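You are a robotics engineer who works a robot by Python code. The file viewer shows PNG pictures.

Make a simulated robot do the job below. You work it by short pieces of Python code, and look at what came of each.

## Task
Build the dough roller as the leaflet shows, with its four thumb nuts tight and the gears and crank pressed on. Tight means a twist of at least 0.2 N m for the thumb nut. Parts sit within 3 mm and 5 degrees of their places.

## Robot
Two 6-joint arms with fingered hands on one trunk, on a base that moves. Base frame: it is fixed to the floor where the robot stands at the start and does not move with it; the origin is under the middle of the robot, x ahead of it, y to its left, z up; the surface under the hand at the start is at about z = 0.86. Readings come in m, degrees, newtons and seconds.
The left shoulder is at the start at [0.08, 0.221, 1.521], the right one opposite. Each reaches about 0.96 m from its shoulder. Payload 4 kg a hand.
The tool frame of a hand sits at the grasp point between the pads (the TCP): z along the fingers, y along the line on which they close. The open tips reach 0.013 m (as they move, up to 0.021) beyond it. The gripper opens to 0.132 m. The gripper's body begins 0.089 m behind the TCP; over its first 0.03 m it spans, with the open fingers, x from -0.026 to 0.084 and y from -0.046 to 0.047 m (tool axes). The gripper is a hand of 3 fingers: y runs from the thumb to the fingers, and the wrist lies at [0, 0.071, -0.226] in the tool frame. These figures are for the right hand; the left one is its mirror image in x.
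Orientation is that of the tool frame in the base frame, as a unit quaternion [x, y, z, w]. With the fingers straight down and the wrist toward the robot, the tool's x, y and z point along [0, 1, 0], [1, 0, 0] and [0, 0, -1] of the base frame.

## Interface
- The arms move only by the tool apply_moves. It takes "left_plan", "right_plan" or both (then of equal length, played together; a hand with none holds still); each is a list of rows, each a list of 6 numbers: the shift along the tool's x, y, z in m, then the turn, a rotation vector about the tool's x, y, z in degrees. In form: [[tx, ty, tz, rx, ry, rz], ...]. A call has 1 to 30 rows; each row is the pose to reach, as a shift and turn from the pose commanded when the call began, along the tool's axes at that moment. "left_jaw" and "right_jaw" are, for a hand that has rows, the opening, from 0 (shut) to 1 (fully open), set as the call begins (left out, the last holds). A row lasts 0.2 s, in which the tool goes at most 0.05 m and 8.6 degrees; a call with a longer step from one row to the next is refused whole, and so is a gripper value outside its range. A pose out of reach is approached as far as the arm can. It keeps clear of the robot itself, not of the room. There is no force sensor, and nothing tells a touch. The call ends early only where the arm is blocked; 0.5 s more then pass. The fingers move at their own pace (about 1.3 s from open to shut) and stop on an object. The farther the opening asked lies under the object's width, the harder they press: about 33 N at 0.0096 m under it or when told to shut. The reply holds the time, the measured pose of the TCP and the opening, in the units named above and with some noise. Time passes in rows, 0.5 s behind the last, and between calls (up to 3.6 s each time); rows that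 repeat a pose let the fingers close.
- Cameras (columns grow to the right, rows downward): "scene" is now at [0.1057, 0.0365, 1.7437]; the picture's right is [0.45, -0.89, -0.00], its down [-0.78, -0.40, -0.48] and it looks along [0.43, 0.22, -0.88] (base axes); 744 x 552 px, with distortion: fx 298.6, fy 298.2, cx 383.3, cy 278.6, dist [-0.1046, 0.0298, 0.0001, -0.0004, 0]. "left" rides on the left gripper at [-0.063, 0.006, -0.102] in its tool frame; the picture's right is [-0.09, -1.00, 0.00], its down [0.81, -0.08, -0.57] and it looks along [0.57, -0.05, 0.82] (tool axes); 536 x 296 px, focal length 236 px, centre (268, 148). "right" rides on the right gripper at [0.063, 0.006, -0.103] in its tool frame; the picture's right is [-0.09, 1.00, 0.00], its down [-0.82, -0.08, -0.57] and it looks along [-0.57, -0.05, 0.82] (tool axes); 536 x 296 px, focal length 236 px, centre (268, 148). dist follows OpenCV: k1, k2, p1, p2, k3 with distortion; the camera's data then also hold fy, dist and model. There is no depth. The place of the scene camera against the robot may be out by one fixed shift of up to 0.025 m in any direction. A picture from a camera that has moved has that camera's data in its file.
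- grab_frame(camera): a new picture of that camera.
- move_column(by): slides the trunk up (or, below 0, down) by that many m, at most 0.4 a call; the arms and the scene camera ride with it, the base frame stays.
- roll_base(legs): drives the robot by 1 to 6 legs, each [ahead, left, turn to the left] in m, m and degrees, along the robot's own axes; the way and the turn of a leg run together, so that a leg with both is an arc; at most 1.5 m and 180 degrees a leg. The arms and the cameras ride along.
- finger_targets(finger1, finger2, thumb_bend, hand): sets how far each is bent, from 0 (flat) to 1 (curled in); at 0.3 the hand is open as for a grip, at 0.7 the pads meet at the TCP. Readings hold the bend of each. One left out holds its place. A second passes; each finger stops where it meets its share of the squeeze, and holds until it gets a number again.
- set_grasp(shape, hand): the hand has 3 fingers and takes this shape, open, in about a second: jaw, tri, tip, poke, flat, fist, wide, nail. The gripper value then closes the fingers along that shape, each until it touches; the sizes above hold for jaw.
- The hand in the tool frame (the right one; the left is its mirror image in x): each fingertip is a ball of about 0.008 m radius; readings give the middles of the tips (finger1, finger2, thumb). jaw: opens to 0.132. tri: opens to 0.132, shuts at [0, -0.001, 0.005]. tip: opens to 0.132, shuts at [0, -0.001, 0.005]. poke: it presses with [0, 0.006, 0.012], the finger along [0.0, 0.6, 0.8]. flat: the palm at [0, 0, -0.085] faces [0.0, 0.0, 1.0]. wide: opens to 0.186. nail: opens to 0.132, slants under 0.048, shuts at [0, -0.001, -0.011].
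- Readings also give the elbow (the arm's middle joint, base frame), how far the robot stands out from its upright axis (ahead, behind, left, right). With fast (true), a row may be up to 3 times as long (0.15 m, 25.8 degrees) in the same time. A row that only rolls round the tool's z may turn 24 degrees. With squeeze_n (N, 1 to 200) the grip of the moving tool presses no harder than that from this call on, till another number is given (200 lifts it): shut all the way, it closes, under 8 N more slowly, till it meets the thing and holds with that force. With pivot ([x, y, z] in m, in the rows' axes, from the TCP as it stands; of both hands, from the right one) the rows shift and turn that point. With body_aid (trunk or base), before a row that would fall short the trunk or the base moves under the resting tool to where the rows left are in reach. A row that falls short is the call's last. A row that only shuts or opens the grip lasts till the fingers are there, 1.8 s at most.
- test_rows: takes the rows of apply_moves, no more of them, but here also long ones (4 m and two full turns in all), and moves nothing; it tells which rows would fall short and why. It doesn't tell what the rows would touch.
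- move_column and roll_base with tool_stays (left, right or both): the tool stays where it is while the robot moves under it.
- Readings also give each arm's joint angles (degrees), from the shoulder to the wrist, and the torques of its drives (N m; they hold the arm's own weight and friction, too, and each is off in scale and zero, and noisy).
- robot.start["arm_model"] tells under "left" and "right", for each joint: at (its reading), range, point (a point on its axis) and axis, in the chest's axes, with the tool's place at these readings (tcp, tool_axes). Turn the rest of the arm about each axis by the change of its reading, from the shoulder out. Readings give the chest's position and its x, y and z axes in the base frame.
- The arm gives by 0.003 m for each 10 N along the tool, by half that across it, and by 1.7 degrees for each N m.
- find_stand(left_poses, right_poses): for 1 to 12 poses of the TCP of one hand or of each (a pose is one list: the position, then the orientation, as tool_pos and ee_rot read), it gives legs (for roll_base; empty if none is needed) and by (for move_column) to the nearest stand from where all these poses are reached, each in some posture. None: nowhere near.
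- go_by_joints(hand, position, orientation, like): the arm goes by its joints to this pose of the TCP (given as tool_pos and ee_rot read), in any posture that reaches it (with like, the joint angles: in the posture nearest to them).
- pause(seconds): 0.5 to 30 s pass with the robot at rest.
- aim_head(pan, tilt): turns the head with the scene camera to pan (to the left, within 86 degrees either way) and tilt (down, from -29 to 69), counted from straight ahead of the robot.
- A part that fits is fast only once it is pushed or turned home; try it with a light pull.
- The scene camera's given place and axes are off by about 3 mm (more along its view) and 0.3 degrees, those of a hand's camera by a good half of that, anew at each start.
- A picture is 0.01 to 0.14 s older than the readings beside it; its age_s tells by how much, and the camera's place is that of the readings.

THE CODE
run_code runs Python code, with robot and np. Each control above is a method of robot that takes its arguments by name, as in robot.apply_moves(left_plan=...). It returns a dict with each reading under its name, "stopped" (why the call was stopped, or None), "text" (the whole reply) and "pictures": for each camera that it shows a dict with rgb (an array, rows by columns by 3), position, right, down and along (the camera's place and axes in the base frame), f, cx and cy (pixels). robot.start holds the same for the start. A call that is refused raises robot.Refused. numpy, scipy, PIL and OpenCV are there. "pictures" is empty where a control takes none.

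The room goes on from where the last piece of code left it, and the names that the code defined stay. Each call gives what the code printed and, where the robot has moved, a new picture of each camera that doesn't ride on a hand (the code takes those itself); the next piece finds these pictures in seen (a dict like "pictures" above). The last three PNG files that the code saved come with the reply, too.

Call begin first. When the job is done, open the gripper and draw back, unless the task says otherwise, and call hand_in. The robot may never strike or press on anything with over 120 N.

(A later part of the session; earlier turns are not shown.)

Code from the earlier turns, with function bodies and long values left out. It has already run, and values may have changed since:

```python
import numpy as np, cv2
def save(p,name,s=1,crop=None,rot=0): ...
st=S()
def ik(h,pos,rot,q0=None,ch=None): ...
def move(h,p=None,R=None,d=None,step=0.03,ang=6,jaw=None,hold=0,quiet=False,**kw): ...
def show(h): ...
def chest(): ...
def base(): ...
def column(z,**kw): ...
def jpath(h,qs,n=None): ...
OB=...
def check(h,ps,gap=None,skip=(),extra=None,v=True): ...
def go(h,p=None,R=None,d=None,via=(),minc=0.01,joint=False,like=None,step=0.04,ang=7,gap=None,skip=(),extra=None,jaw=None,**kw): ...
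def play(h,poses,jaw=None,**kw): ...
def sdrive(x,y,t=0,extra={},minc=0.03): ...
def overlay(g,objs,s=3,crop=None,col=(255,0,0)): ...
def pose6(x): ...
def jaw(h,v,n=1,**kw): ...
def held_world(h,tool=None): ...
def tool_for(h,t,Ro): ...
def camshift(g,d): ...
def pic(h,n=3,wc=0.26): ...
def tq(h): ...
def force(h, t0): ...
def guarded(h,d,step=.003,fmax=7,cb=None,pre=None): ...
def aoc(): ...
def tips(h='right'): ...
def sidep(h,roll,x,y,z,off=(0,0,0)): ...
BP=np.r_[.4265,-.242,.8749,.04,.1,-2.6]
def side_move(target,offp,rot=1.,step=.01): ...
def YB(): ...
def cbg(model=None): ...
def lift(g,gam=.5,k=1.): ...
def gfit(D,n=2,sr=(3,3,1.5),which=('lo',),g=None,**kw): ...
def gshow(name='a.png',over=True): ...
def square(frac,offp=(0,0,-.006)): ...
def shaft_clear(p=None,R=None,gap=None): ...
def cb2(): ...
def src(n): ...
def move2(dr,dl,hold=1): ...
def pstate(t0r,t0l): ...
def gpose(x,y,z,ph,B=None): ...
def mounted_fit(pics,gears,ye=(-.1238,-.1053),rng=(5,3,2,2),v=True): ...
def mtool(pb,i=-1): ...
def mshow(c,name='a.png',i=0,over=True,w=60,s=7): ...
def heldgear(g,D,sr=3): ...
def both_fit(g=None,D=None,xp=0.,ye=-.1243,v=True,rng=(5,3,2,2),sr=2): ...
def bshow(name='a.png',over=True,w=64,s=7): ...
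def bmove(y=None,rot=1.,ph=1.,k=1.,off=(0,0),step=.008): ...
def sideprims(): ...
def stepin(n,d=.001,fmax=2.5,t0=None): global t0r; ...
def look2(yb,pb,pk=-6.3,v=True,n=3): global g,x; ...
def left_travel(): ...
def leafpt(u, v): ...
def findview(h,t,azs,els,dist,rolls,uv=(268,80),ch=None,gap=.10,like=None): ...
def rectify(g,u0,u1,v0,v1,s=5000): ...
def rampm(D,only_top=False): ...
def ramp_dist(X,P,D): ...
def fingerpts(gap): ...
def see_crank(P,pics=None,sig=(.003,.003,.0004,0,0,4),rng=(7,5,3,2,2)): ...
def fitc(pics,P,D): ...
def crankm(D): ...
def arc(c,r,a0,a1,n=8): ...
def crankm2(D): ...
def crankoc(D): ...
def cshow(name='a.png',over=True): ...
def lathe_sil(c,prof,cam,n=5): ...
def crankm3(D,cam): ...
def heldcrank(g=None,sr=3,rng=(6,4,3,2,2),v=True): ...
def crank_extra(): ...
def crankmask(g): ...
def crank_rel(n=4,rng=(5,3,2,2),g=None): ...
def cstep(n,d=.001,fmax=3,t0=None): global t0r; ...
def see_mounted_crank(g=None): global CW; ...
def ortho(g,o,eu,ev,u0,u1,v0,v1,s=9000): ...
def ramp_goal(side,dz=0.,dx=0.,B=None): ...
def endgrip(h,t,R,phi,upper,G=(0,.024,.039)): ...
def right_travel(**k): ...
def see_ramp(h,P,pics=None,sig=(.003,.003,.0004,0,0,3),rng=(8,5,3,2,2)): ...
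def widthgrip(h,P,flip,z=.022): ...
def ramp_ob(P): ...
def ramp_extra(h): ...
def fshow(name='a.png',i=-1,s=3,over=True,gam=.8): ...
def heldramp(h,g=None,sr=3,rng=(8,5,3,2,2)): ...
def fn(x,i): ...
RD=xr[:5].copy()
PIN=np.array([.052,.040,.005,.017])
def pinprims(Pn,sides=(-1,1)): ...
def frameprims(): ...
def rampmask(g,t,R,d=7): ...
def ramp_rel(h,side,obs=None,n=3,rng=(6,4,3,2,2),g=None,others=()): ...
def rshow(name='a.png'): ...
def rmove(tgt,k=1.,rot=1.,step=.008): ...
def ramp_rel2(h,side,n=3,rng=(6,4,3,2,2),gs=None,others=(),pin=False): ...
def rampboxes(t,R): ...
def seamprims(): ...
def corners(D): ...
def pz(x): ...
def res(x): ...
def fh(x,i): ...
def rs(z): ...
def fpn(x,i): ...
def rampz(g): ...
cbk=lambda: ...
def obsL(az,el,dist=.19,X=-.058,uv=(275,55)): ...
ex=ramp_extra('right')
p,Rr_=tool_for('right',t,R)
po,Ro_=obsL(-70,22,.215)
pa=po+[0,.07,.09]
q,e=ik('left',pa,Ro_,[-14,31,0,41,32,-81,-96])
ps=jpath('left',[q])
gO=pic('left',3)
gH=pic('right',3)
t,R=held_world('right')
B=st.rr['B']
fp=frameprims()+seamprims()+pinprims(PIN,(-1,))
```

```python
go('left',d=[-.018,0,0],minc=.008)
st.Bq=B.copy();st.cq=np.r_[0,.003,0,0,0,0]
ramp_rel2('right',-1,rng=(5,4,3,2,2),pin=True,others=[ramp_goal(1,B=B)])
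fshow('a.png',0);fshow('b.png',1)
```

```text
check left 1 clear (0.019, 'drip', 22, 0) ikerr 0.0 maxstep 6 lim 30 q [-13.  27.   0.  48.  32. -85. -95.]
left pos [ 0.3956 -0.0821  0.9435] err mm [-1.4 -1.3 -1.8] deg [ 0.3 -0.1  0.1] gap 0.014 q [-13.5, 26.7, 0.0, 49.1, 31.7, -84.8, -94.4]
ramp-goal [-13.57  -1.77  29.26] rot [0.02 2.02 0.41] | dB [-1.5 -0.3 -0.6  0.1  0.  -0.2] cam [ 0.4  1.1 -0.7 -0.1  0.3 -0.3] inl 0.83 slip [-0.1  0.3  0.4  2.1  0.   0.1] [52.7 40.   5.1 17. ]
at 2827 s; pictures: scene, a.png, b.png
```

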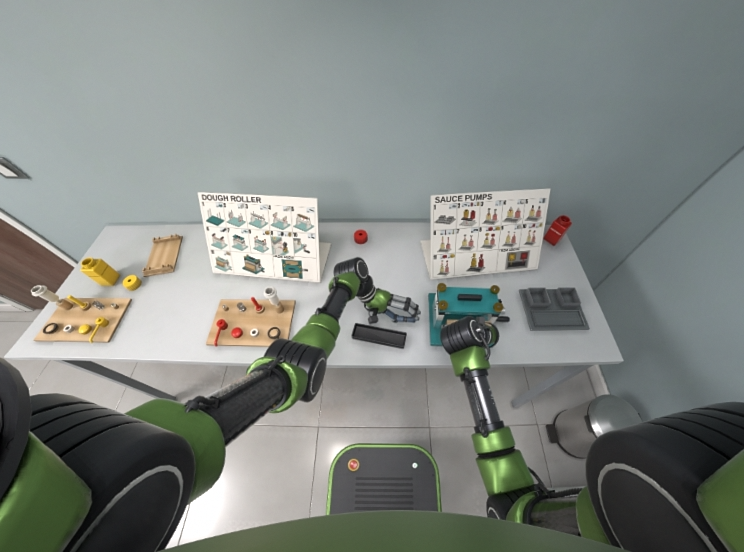

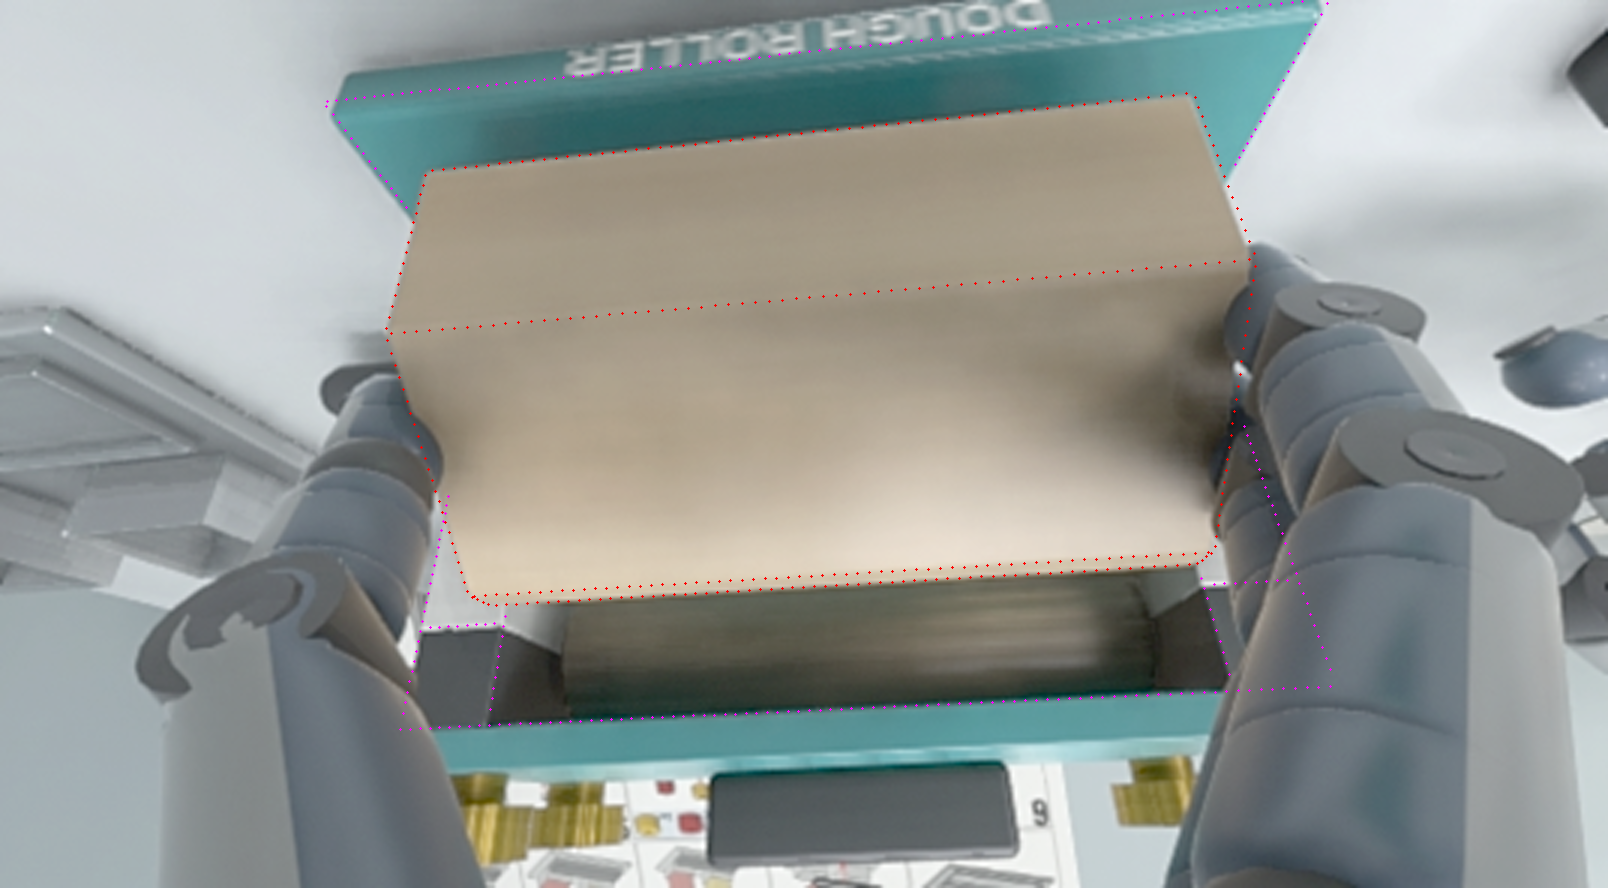

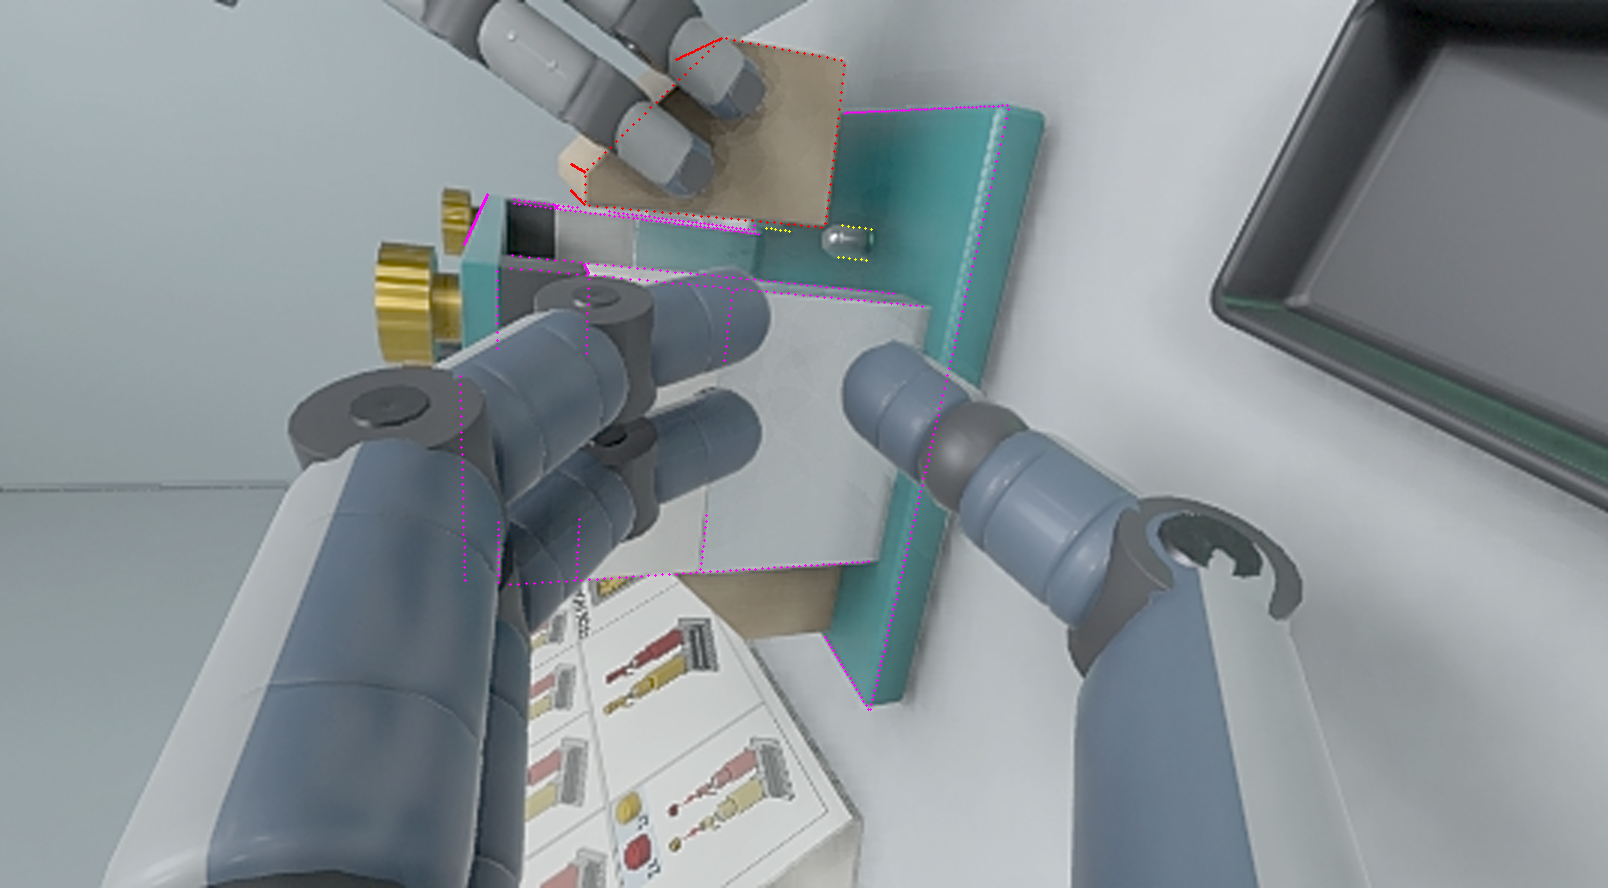

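```python
oth=[ramp_goal(1,B=B)]
rmove([-.005,0,.022],step=.005)
ramp_rel2('right',-1,rng=(3,2,2),others=oth)
T0=tq('right')
rmove([-.0005,0,.019],rot=.8,step=.004);print(force('right',T0).round(1))
ramp_rel2('right',-1,rng=(3,2,2),others=oth)
fshow('a.png',0);fshow('b.png',1)
```

```text
ramp-goal [-4.5   0.71 21.41] rot [0.11 0.55 0.6 ] | dB [-1.7 -1.1 -1.   0.   0.1 -0.4] cam [ 1.3  0.3 -1.9 -0.1  0.4 -0.4] inl 0.81 slip [ 0.2 -0.3 -0.1  0.3  0.   0. ] 
[-0.5  0.9  0.8]
ramp-goal [-0.93 -0.03 18.66] rot [-0.41 -0.11  0.08] | dB [-1.2 -0.6  0.5  0.1  0.1 -0.4] cam [ 2.2  0.7 -0.4 -0.1  0.5 -0.5] inl 0.83 slip [-0.1  0.1  0.1 -0.1  0.  -0.1]
at 2829 s; pictures: scene, a.png, b.png
```

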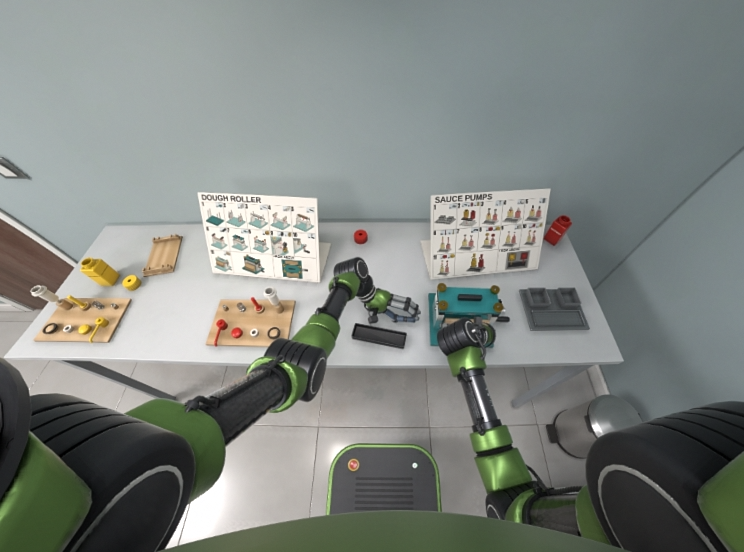

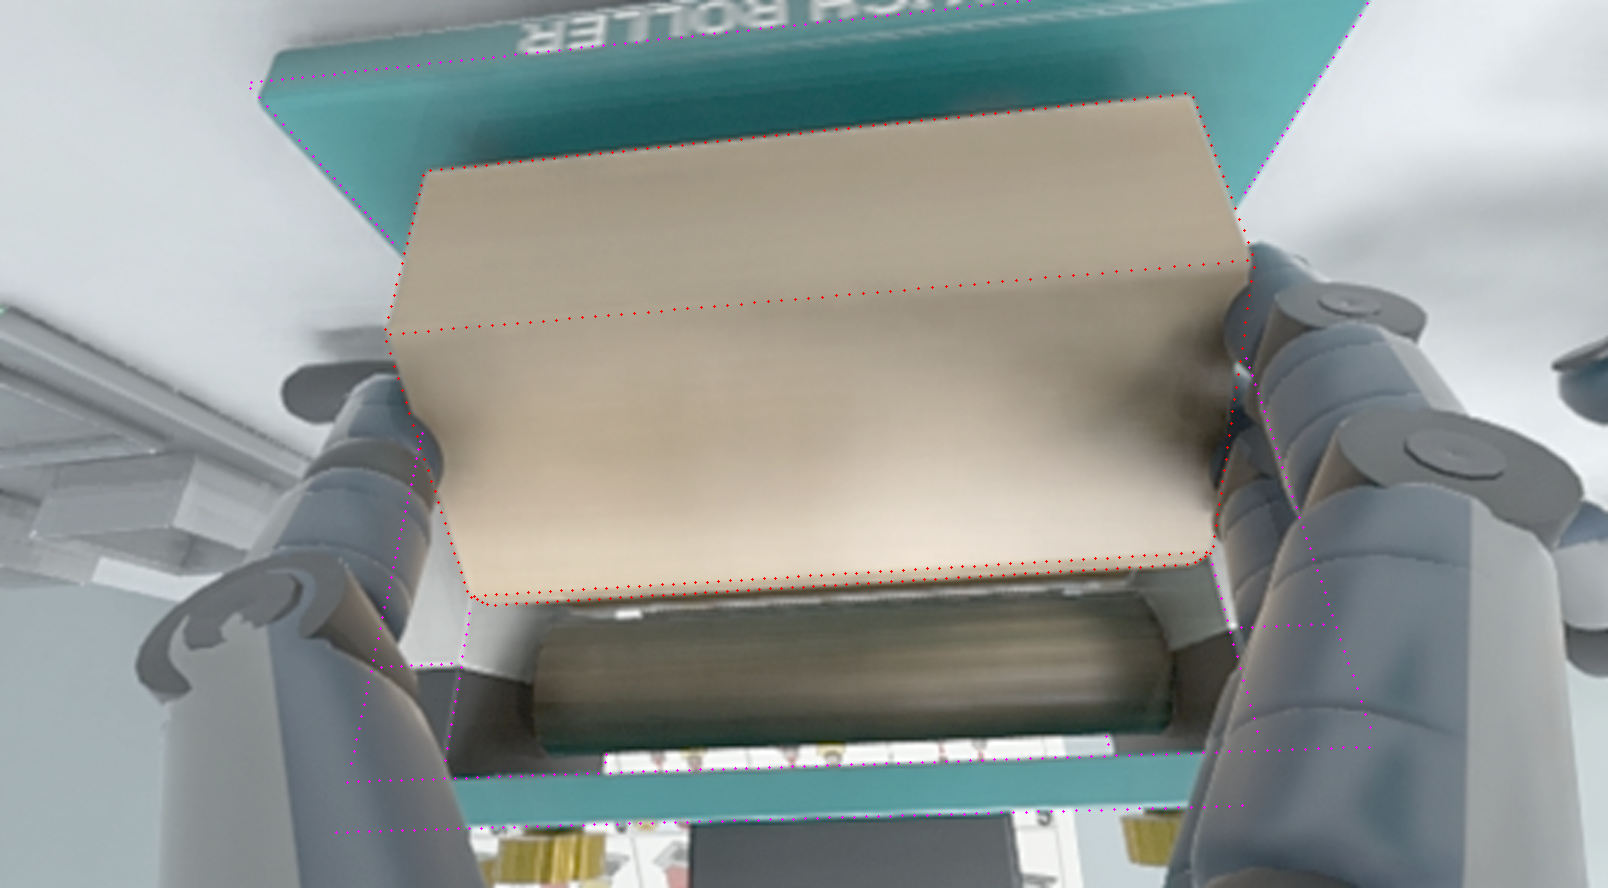

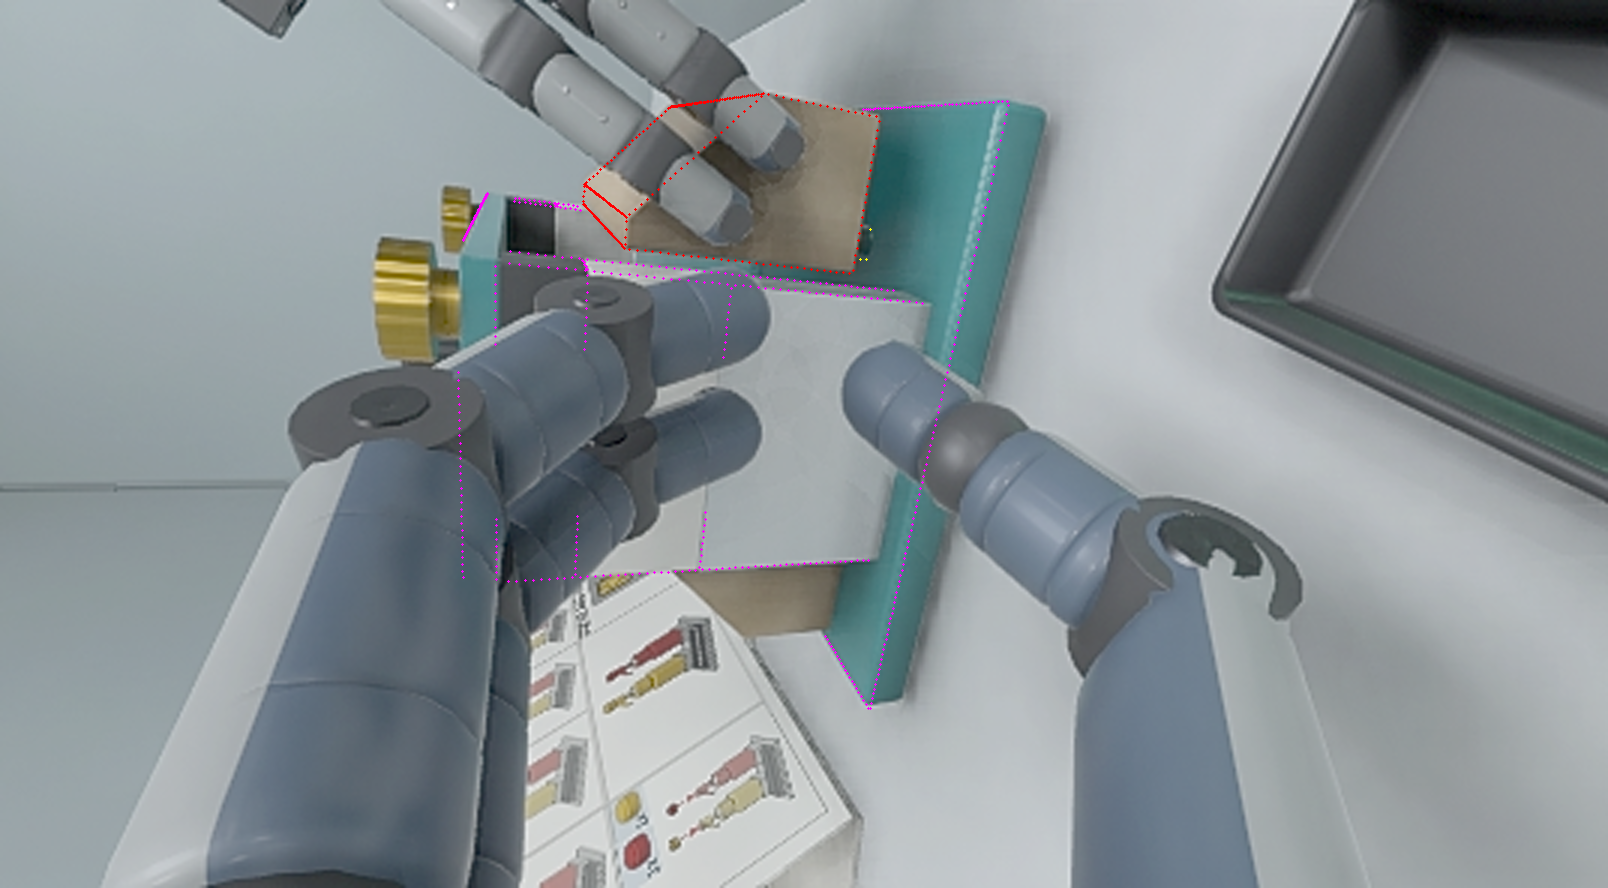

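```python
rmove([-.0004,0,.018],k=1,rot=.5,step=.004)
T0=tq('right')
print(guarded('right',[0,0,-.009],step=.0015,fmax=6))
ramp_rel2('right',-1,rng=(3,2,2),others=oth)
fshow('b.png',1)
```

```text
1.5 mm  F [-0. -0. -0.] lag -0.7 gap 0.127 
    3.0 mm  F [-0.1  0.7  0.2] lag 0.9 gap 0.1262 
    4.5 mm  F [-0.5  1.3  0.5] lag -0.0 gap 0.126 
    6.0 mm  F [ 2.5 -0.4 -1.2] lag -2.1 gap 0.126 
    7.5 mm  F [0.7 0.8 0.6] lag -0.2 gap 0.126 
    9.0 mm  F [ 2.  -0.1  0.2] lag 0.2 gap 0.126 
(np.float64(0.009), False)
ramp-goal [-0.62  0.66  9.74] rot [-0.19 -0.74 -0.09] | dB [-0.7 -1.  -0.7  0.1  0.1 -0.4] cam [ 2.4  0.3 -1.5 -0.1  0.5 -0.5] inl 0.83 slip [ 0.7 -0.3 -0.7 -0.6  0.2  0.2]
at 2834 s; pictures: scene, b.png
```

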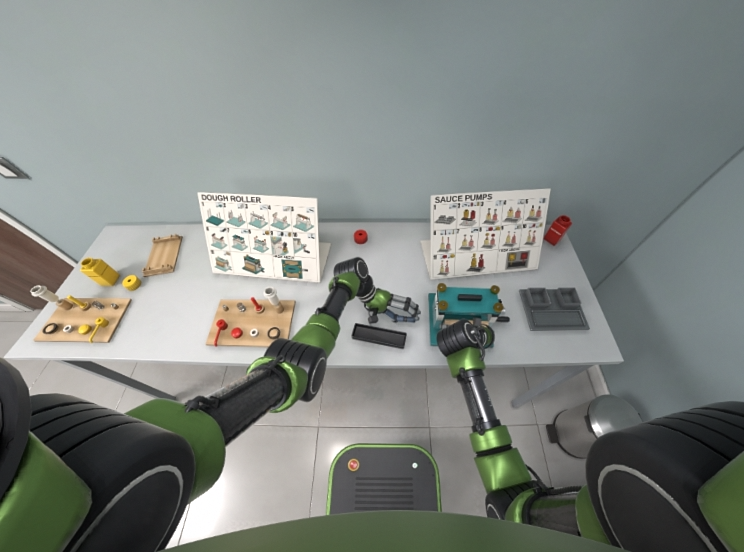

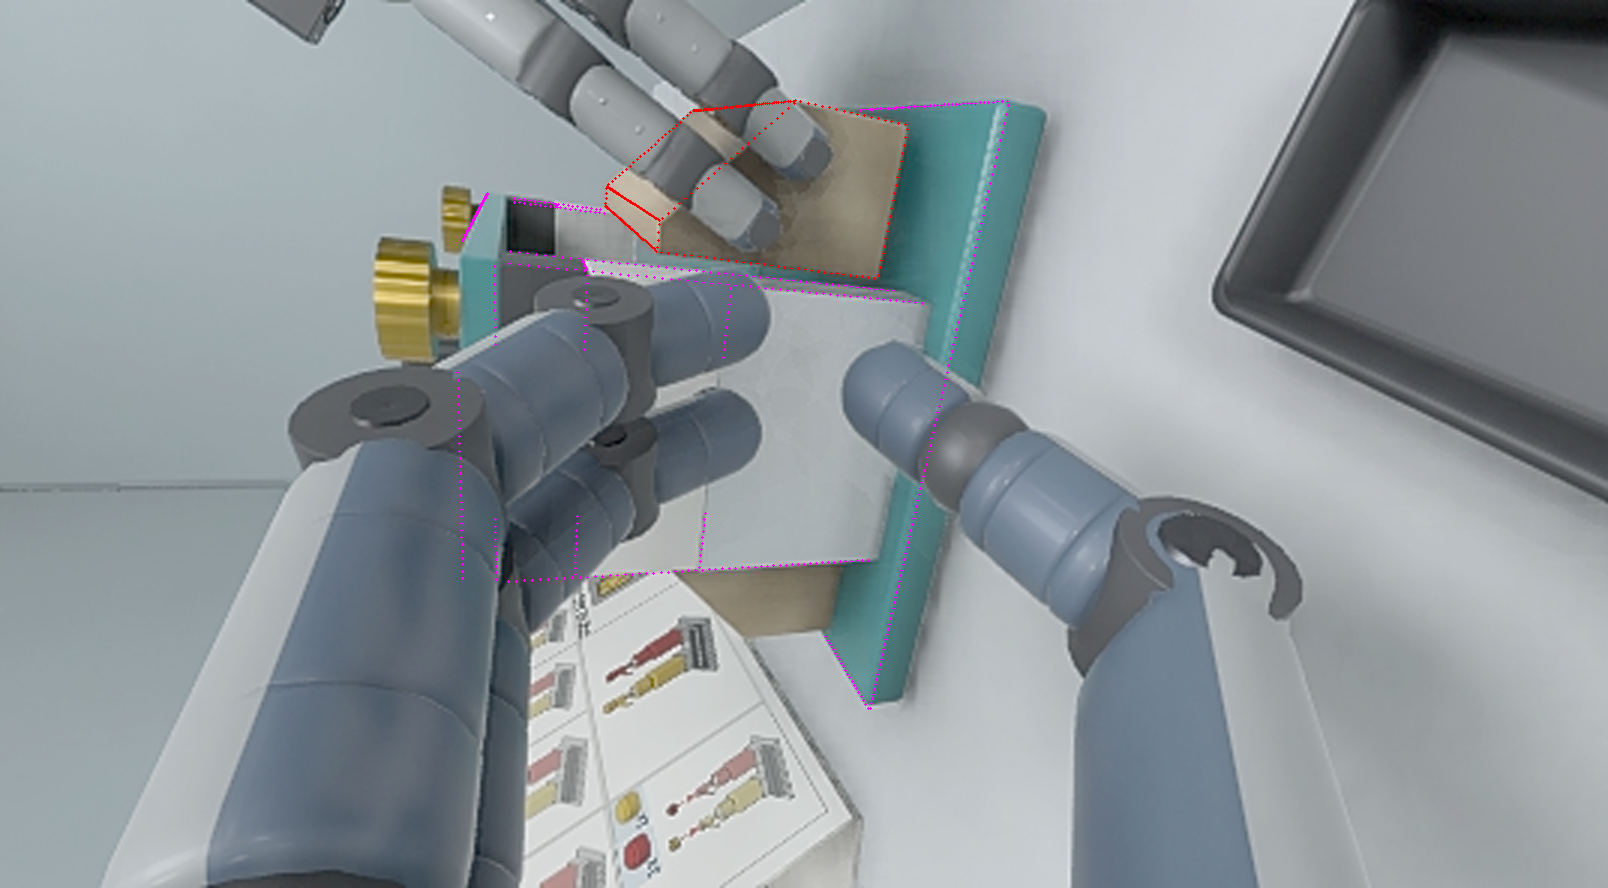

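```python
def cb2():
    ramp_rel2('right',-1,n=2,rng=(3,2,2),others=oth);return ''
print(guarded('right',[0,0,-.016],step=.002,fmax=14,pre=T0,cb=cb2))
ramp_rel2('right',-1,n=4,rng=(3,2,2),others=oth)
fshow('a.png',0);fshow('b.png',1)
```

```text
ramp-goal [-0.25  0.16  7.35] rot [-0.16 -0.71  0.15] | dB [-0.4 -0.3  0.3  0.1  0.1 -0.7] cam [ 3.7  1.3 -0.7 -0.1  0.4 -0.6] inl 0.87 slip [-0.1  0.  -0.  -0.  -0.   0. ] 
    2.0 mm  F [1.6 0.2 0.4] lag -0.2 gap 0.126 
ramp-goal [-0.05  0.17  5.04] rot [-0.09 -0.74  0.28] | dB [-0.9 -1.3 -0.1  0.1  0.1 -0.7] cam [ 3.5  0.2 -1.1 -0.1  0.4 -0.7] inl 0.88 slip [ 0.  -0.   0.  -0.  -0.   0.1] 
    4.0 mm  F [1.5 0.3 0.6] lag -0.5 gap 0.126 
ramp-goal [0.04 0.01 4.36] rot [ 0.   -0.89  0.36] | dB [-1.  -1.  -0.8  0.1  0.  -0.7] cam [ 3.1  0.4 -1.9 -0.1  0.4 -0.6] inl 0.86 slip [ 0.1 -0.   0.  -0.2 -0.   0.1] 
    6.0 mm  F [2.5 0.5 0.8] lag 0.9 gap 0.126 
ramp-goal [-0.36  0.04  3.63] rot [-0.34  0.05  0.25] | dB [-0.5 -0.3 -1.   0.1 -0.2 -0.8] cam [ 3.7  1.4 -2.3 -0.1  0.2 -0.8] inl 0.89 slip [-0.2  0.1  0.1  0.8  0.1 -0.2] 
    8.0 mm  F [2.9 0.6 4.5] lag 2.1 gap 0.1259 
ramp-goal [-0.25 -0.08  3.72] rot [-0.34 -0.02  0.3 ] | dB [-1.3 -0.7 -1.3  0.1 -0.3 -0.8] cam [ 2.6  1.4 -2.7 -0.3  0.1 -0.7] inl 0.89 slip [-0.1 -0.   0.2 -0.   0.1 -0. ] 
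   10.0 mm  F [2.  0.6 9.2] lag 3.9 gap 0.1259 
ramp-goal [-0.25 -0.09  3.72] rot [-0.35  0.06  0.32] | dB [-1.3 -0.7 -1.8  0.1 -0.3 -0.8] cam [ 2.   1.1 -2.9 -0.2  0.1 -0.7] inl 0.89 slip [-0.  -0.   0.1  0.1  0.   0. ] 
   12.0 mm  F [ 1.9  0.2 11.1] lag 5.8 gap 0.1259 
ramp-goal [-0.18 -0.12  3.72] rot [-0.29  0.    0.33] | dB [-1.1 -0.9 -2.4  0.1 -0.3 -0.8] cam [ 2.2  0.8 -3.4 -0.2  0.1 -0.7] inl 0.88 slip [-0.  -0.1  0.2  0.  -0.   0. ] 
   14.0 mm  F [ 1.4  0.4 15.3] lag 6.1 gap 0.1259 
(np.float64(0.014), True)
ramp-goal [-0.2  -0.11  3.73] rot [-0.31 -0.    0.32] | dB [-1.1 -0.9 -2.4  0.1 -0.3 -0.8] cam [ 2.2  0.8 -3.4 -0.2  0.1 -0.7] inl 0.88 slip [ 0.  0.  0. -0.  0.  0.]
at 2837 s; pictures: scene, a.png, b.png
```

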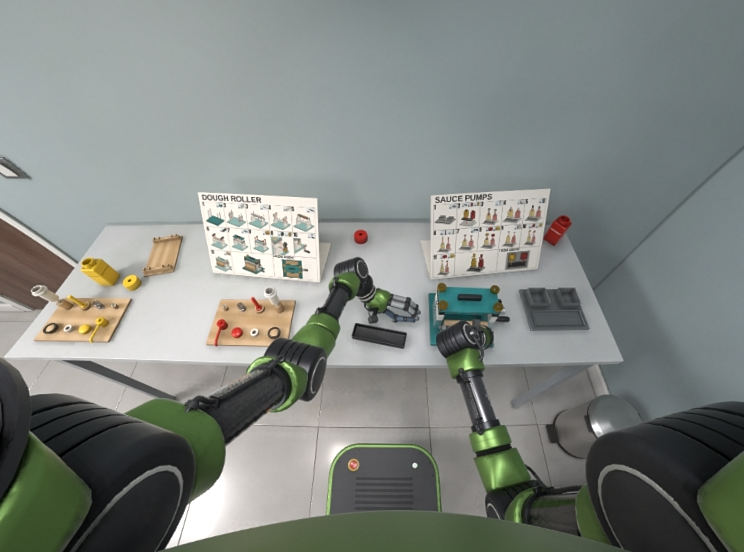

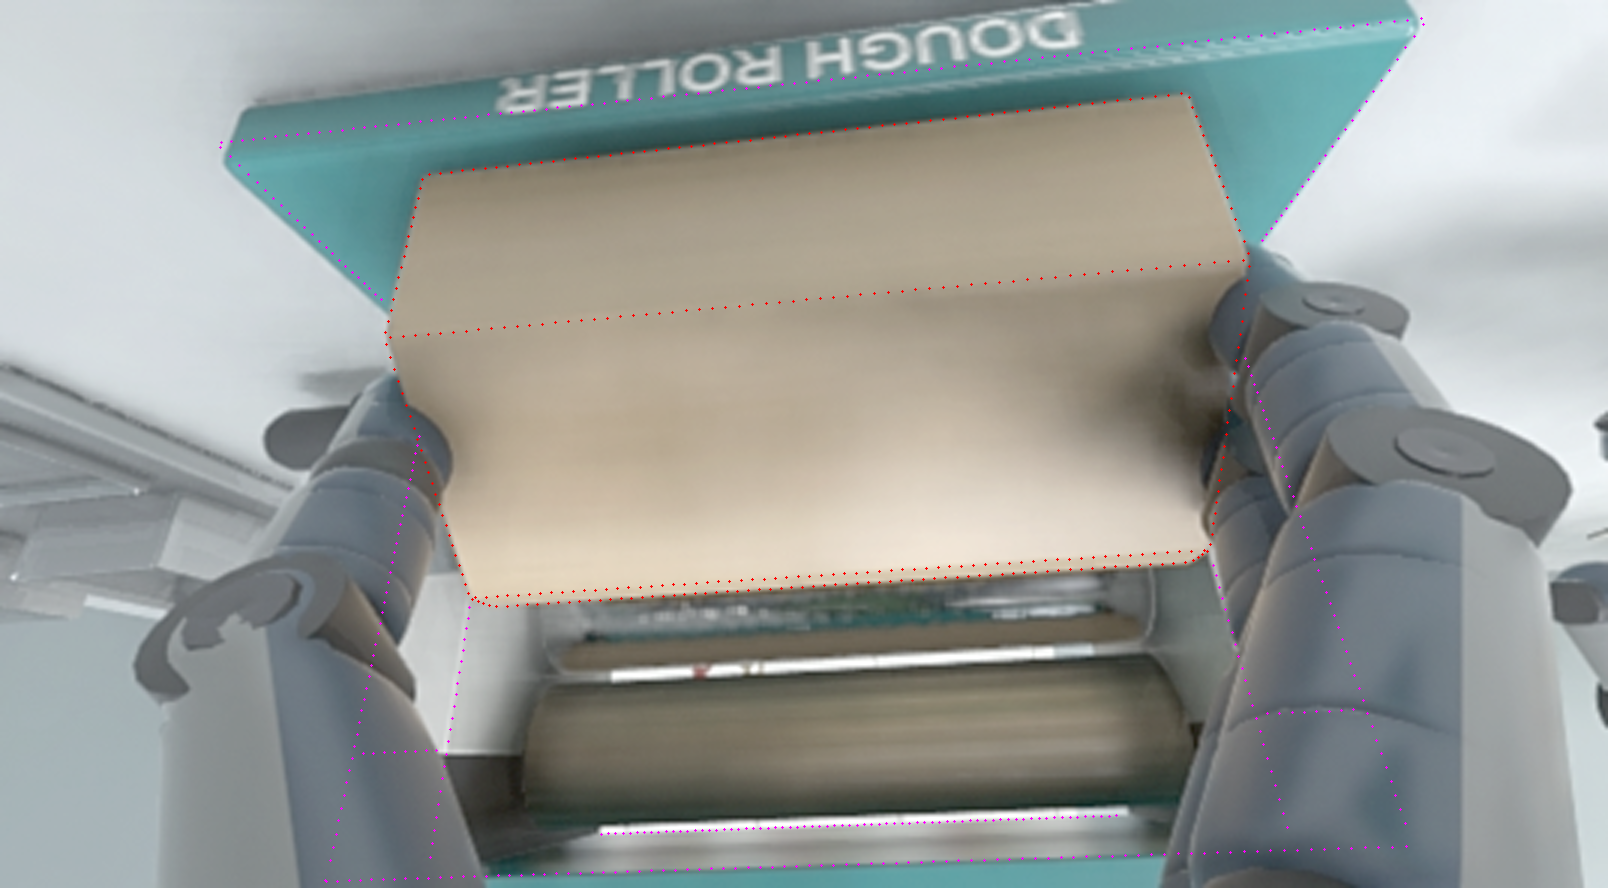

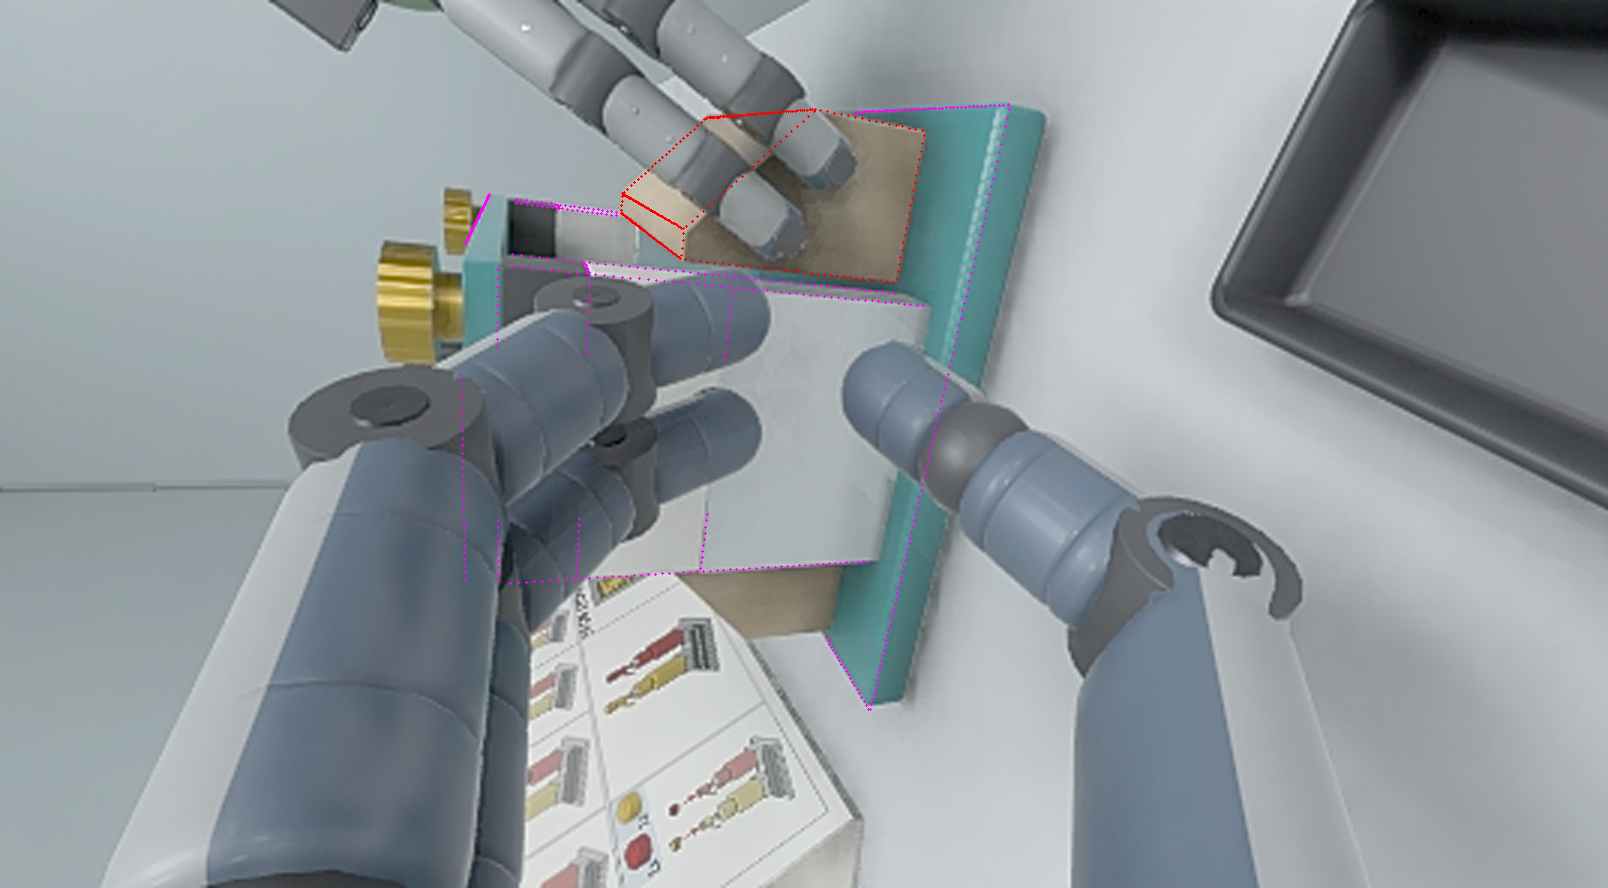

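```python
move('right',d=[0,0,.005],hold=2,quiet=True);print(force('right',T0).round(1))
ramp_rel2('right',-1,n=6,rng=(3,2,2),others=oth)
x=st.rr['x'];gc=camshift(lift(st.gs[1],.8),x[12:18]);RB,tB=pose6(x[:6])
def blk(z): return [('line',[-.042,.089,z],[.042,.089,z],None,None),('line',[-.042,.071,z],[-.042,.089,z],None,None)]
t,R=ramp_goal(-1,B=x[:6])
save(overlay(gc,[(blk(0),RB,tB,[]),(blk(.0037),RB,tB,[]),(rampm(RD),R,t,[])],9,(260,25,360,215)),'a.png')
```

```text
[2.4 0.  7.4]
ramp-goal [-0.22 -0.05  3.7 ] rot [-0.34 -0.02  0.28] | dB [-0.6 -0.9 -1.3  0.1 -0.4 -0.8] cam [ 2.7  0.8 -2.4 -0.2  0.  -0.8] inl 0.89 slip [ 0.1  0.  -0.3 -0.2 -0.  -0. ]
at 2838 s; pictures: scene, a.png
```

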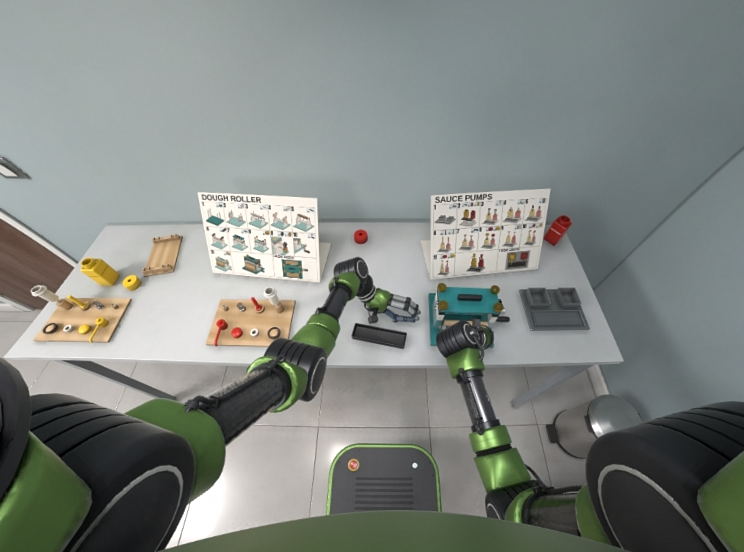

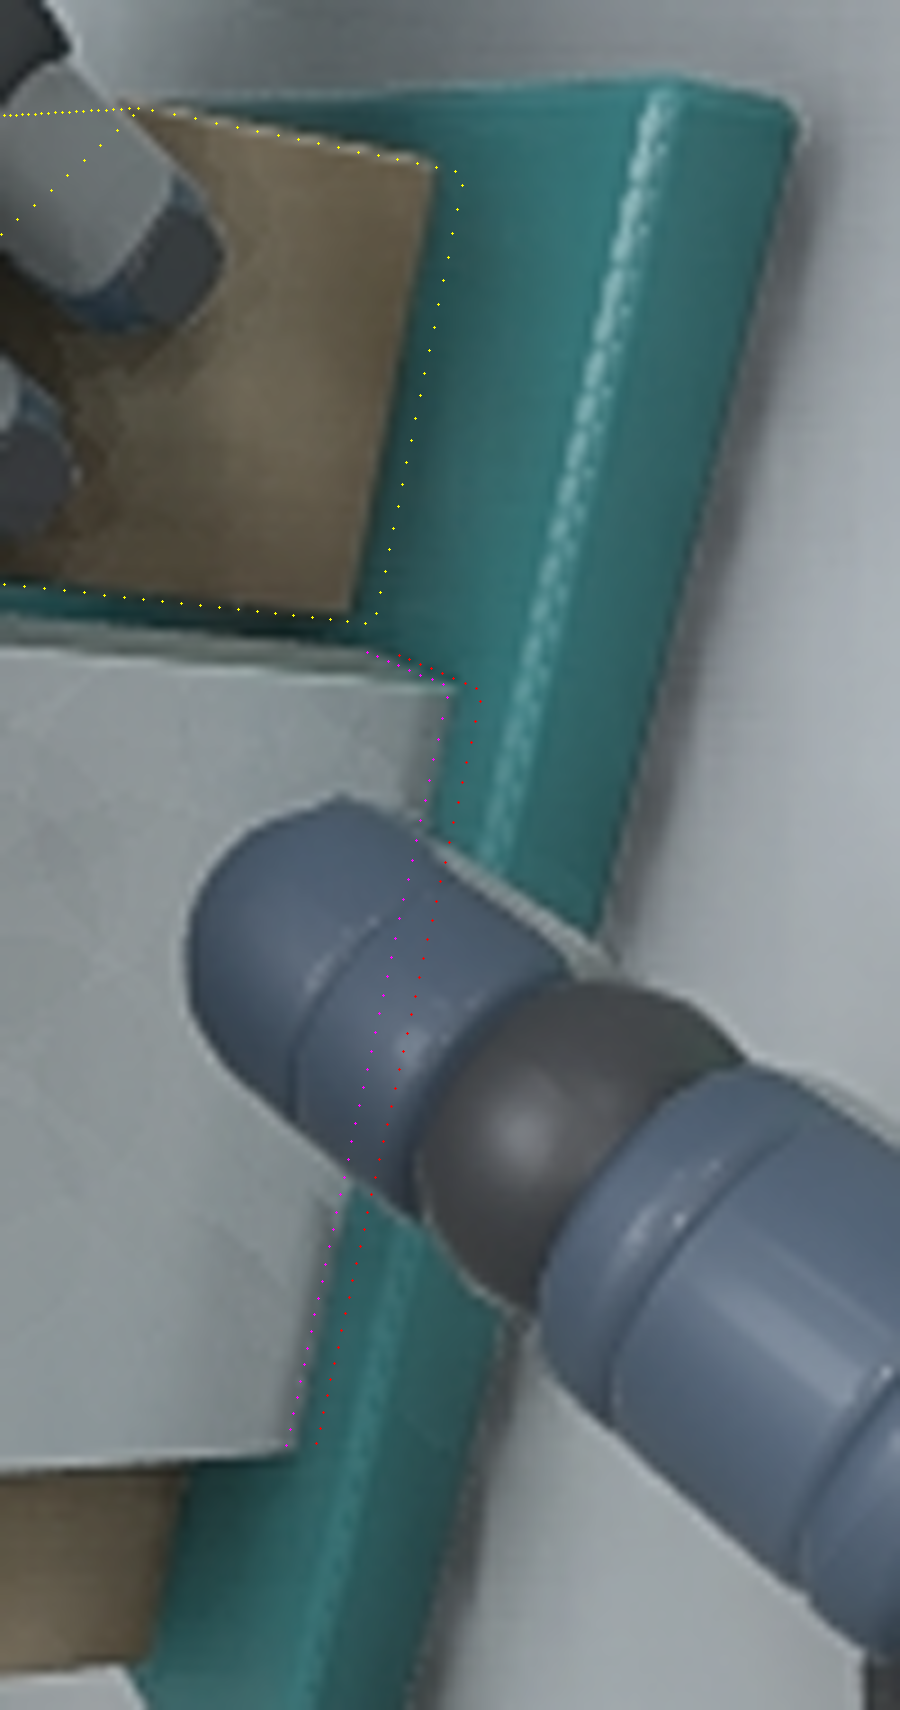

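```python
move('right',d=[0,0,.0025],hold=2,quiet=True);print(force('right',T0).round(1))
go('left',d=[0,.025,.012],minc=.008)
jaw('right',.81,6,squeeze_n=20);print(tips('right'),force('right',T0).round(1))
p,R=st.cmd['right']
via=[(p+[-.01,0,.015],R),(p+[-.028,0,.06],R)]
go('right',p+[-.03,0,.15],via=via,step=.02,minc=.0)
t,R=ramp_goal(-1);OB['rampN']=ramp_ob(np.r_[t,0,0,BP[5]+90])
save(overlay(lift(pic('right',3),.8),[],3),'a.png');save(overlay(lift(pic('left',3),.8),[],3),'b.png')
```

```text
[3.6 0.2 1.6]
check left 1 clear (0.031, 'drip', 22, 0) ikerr 0.0 maxstep 4 lim 26 q [-10.  26.   0.  53.  31. -89. -96.]
left pos [ 0.3973 -0.0563  0.9547] err mm [ 0.4 -0.6 -2.6] deg [ 0.2 -0.1  0.1] gap 0.014 q [-10.8, 24.6, 0.0, 54.6, 31.2, -89.0, -94.9]
[[12.0, 82.7, -0.5], [-11.9, 83.0, 0.1], [-0.4, -83.9, -1.9]] [ 1.3 -0.3  0.9]
check right 9 clear (0.014, 'rods', 9, 0) ikerr 0.0 maxstep 3 lim 17 q [-13. -13.   0. 130. -47. -97. -77.]
right pos [ 0.3244 -0.2391  1.0706] err mm [-0.6 -0.1 -1.3] deg [ 0.1  0.2 -0.2] gap 0.1533 q [-12.6, -13.7, 0.0, 130.5, -47.2, -97.4, -77.3]
at 2844 s; pictures: scene, a.png, b.png
```

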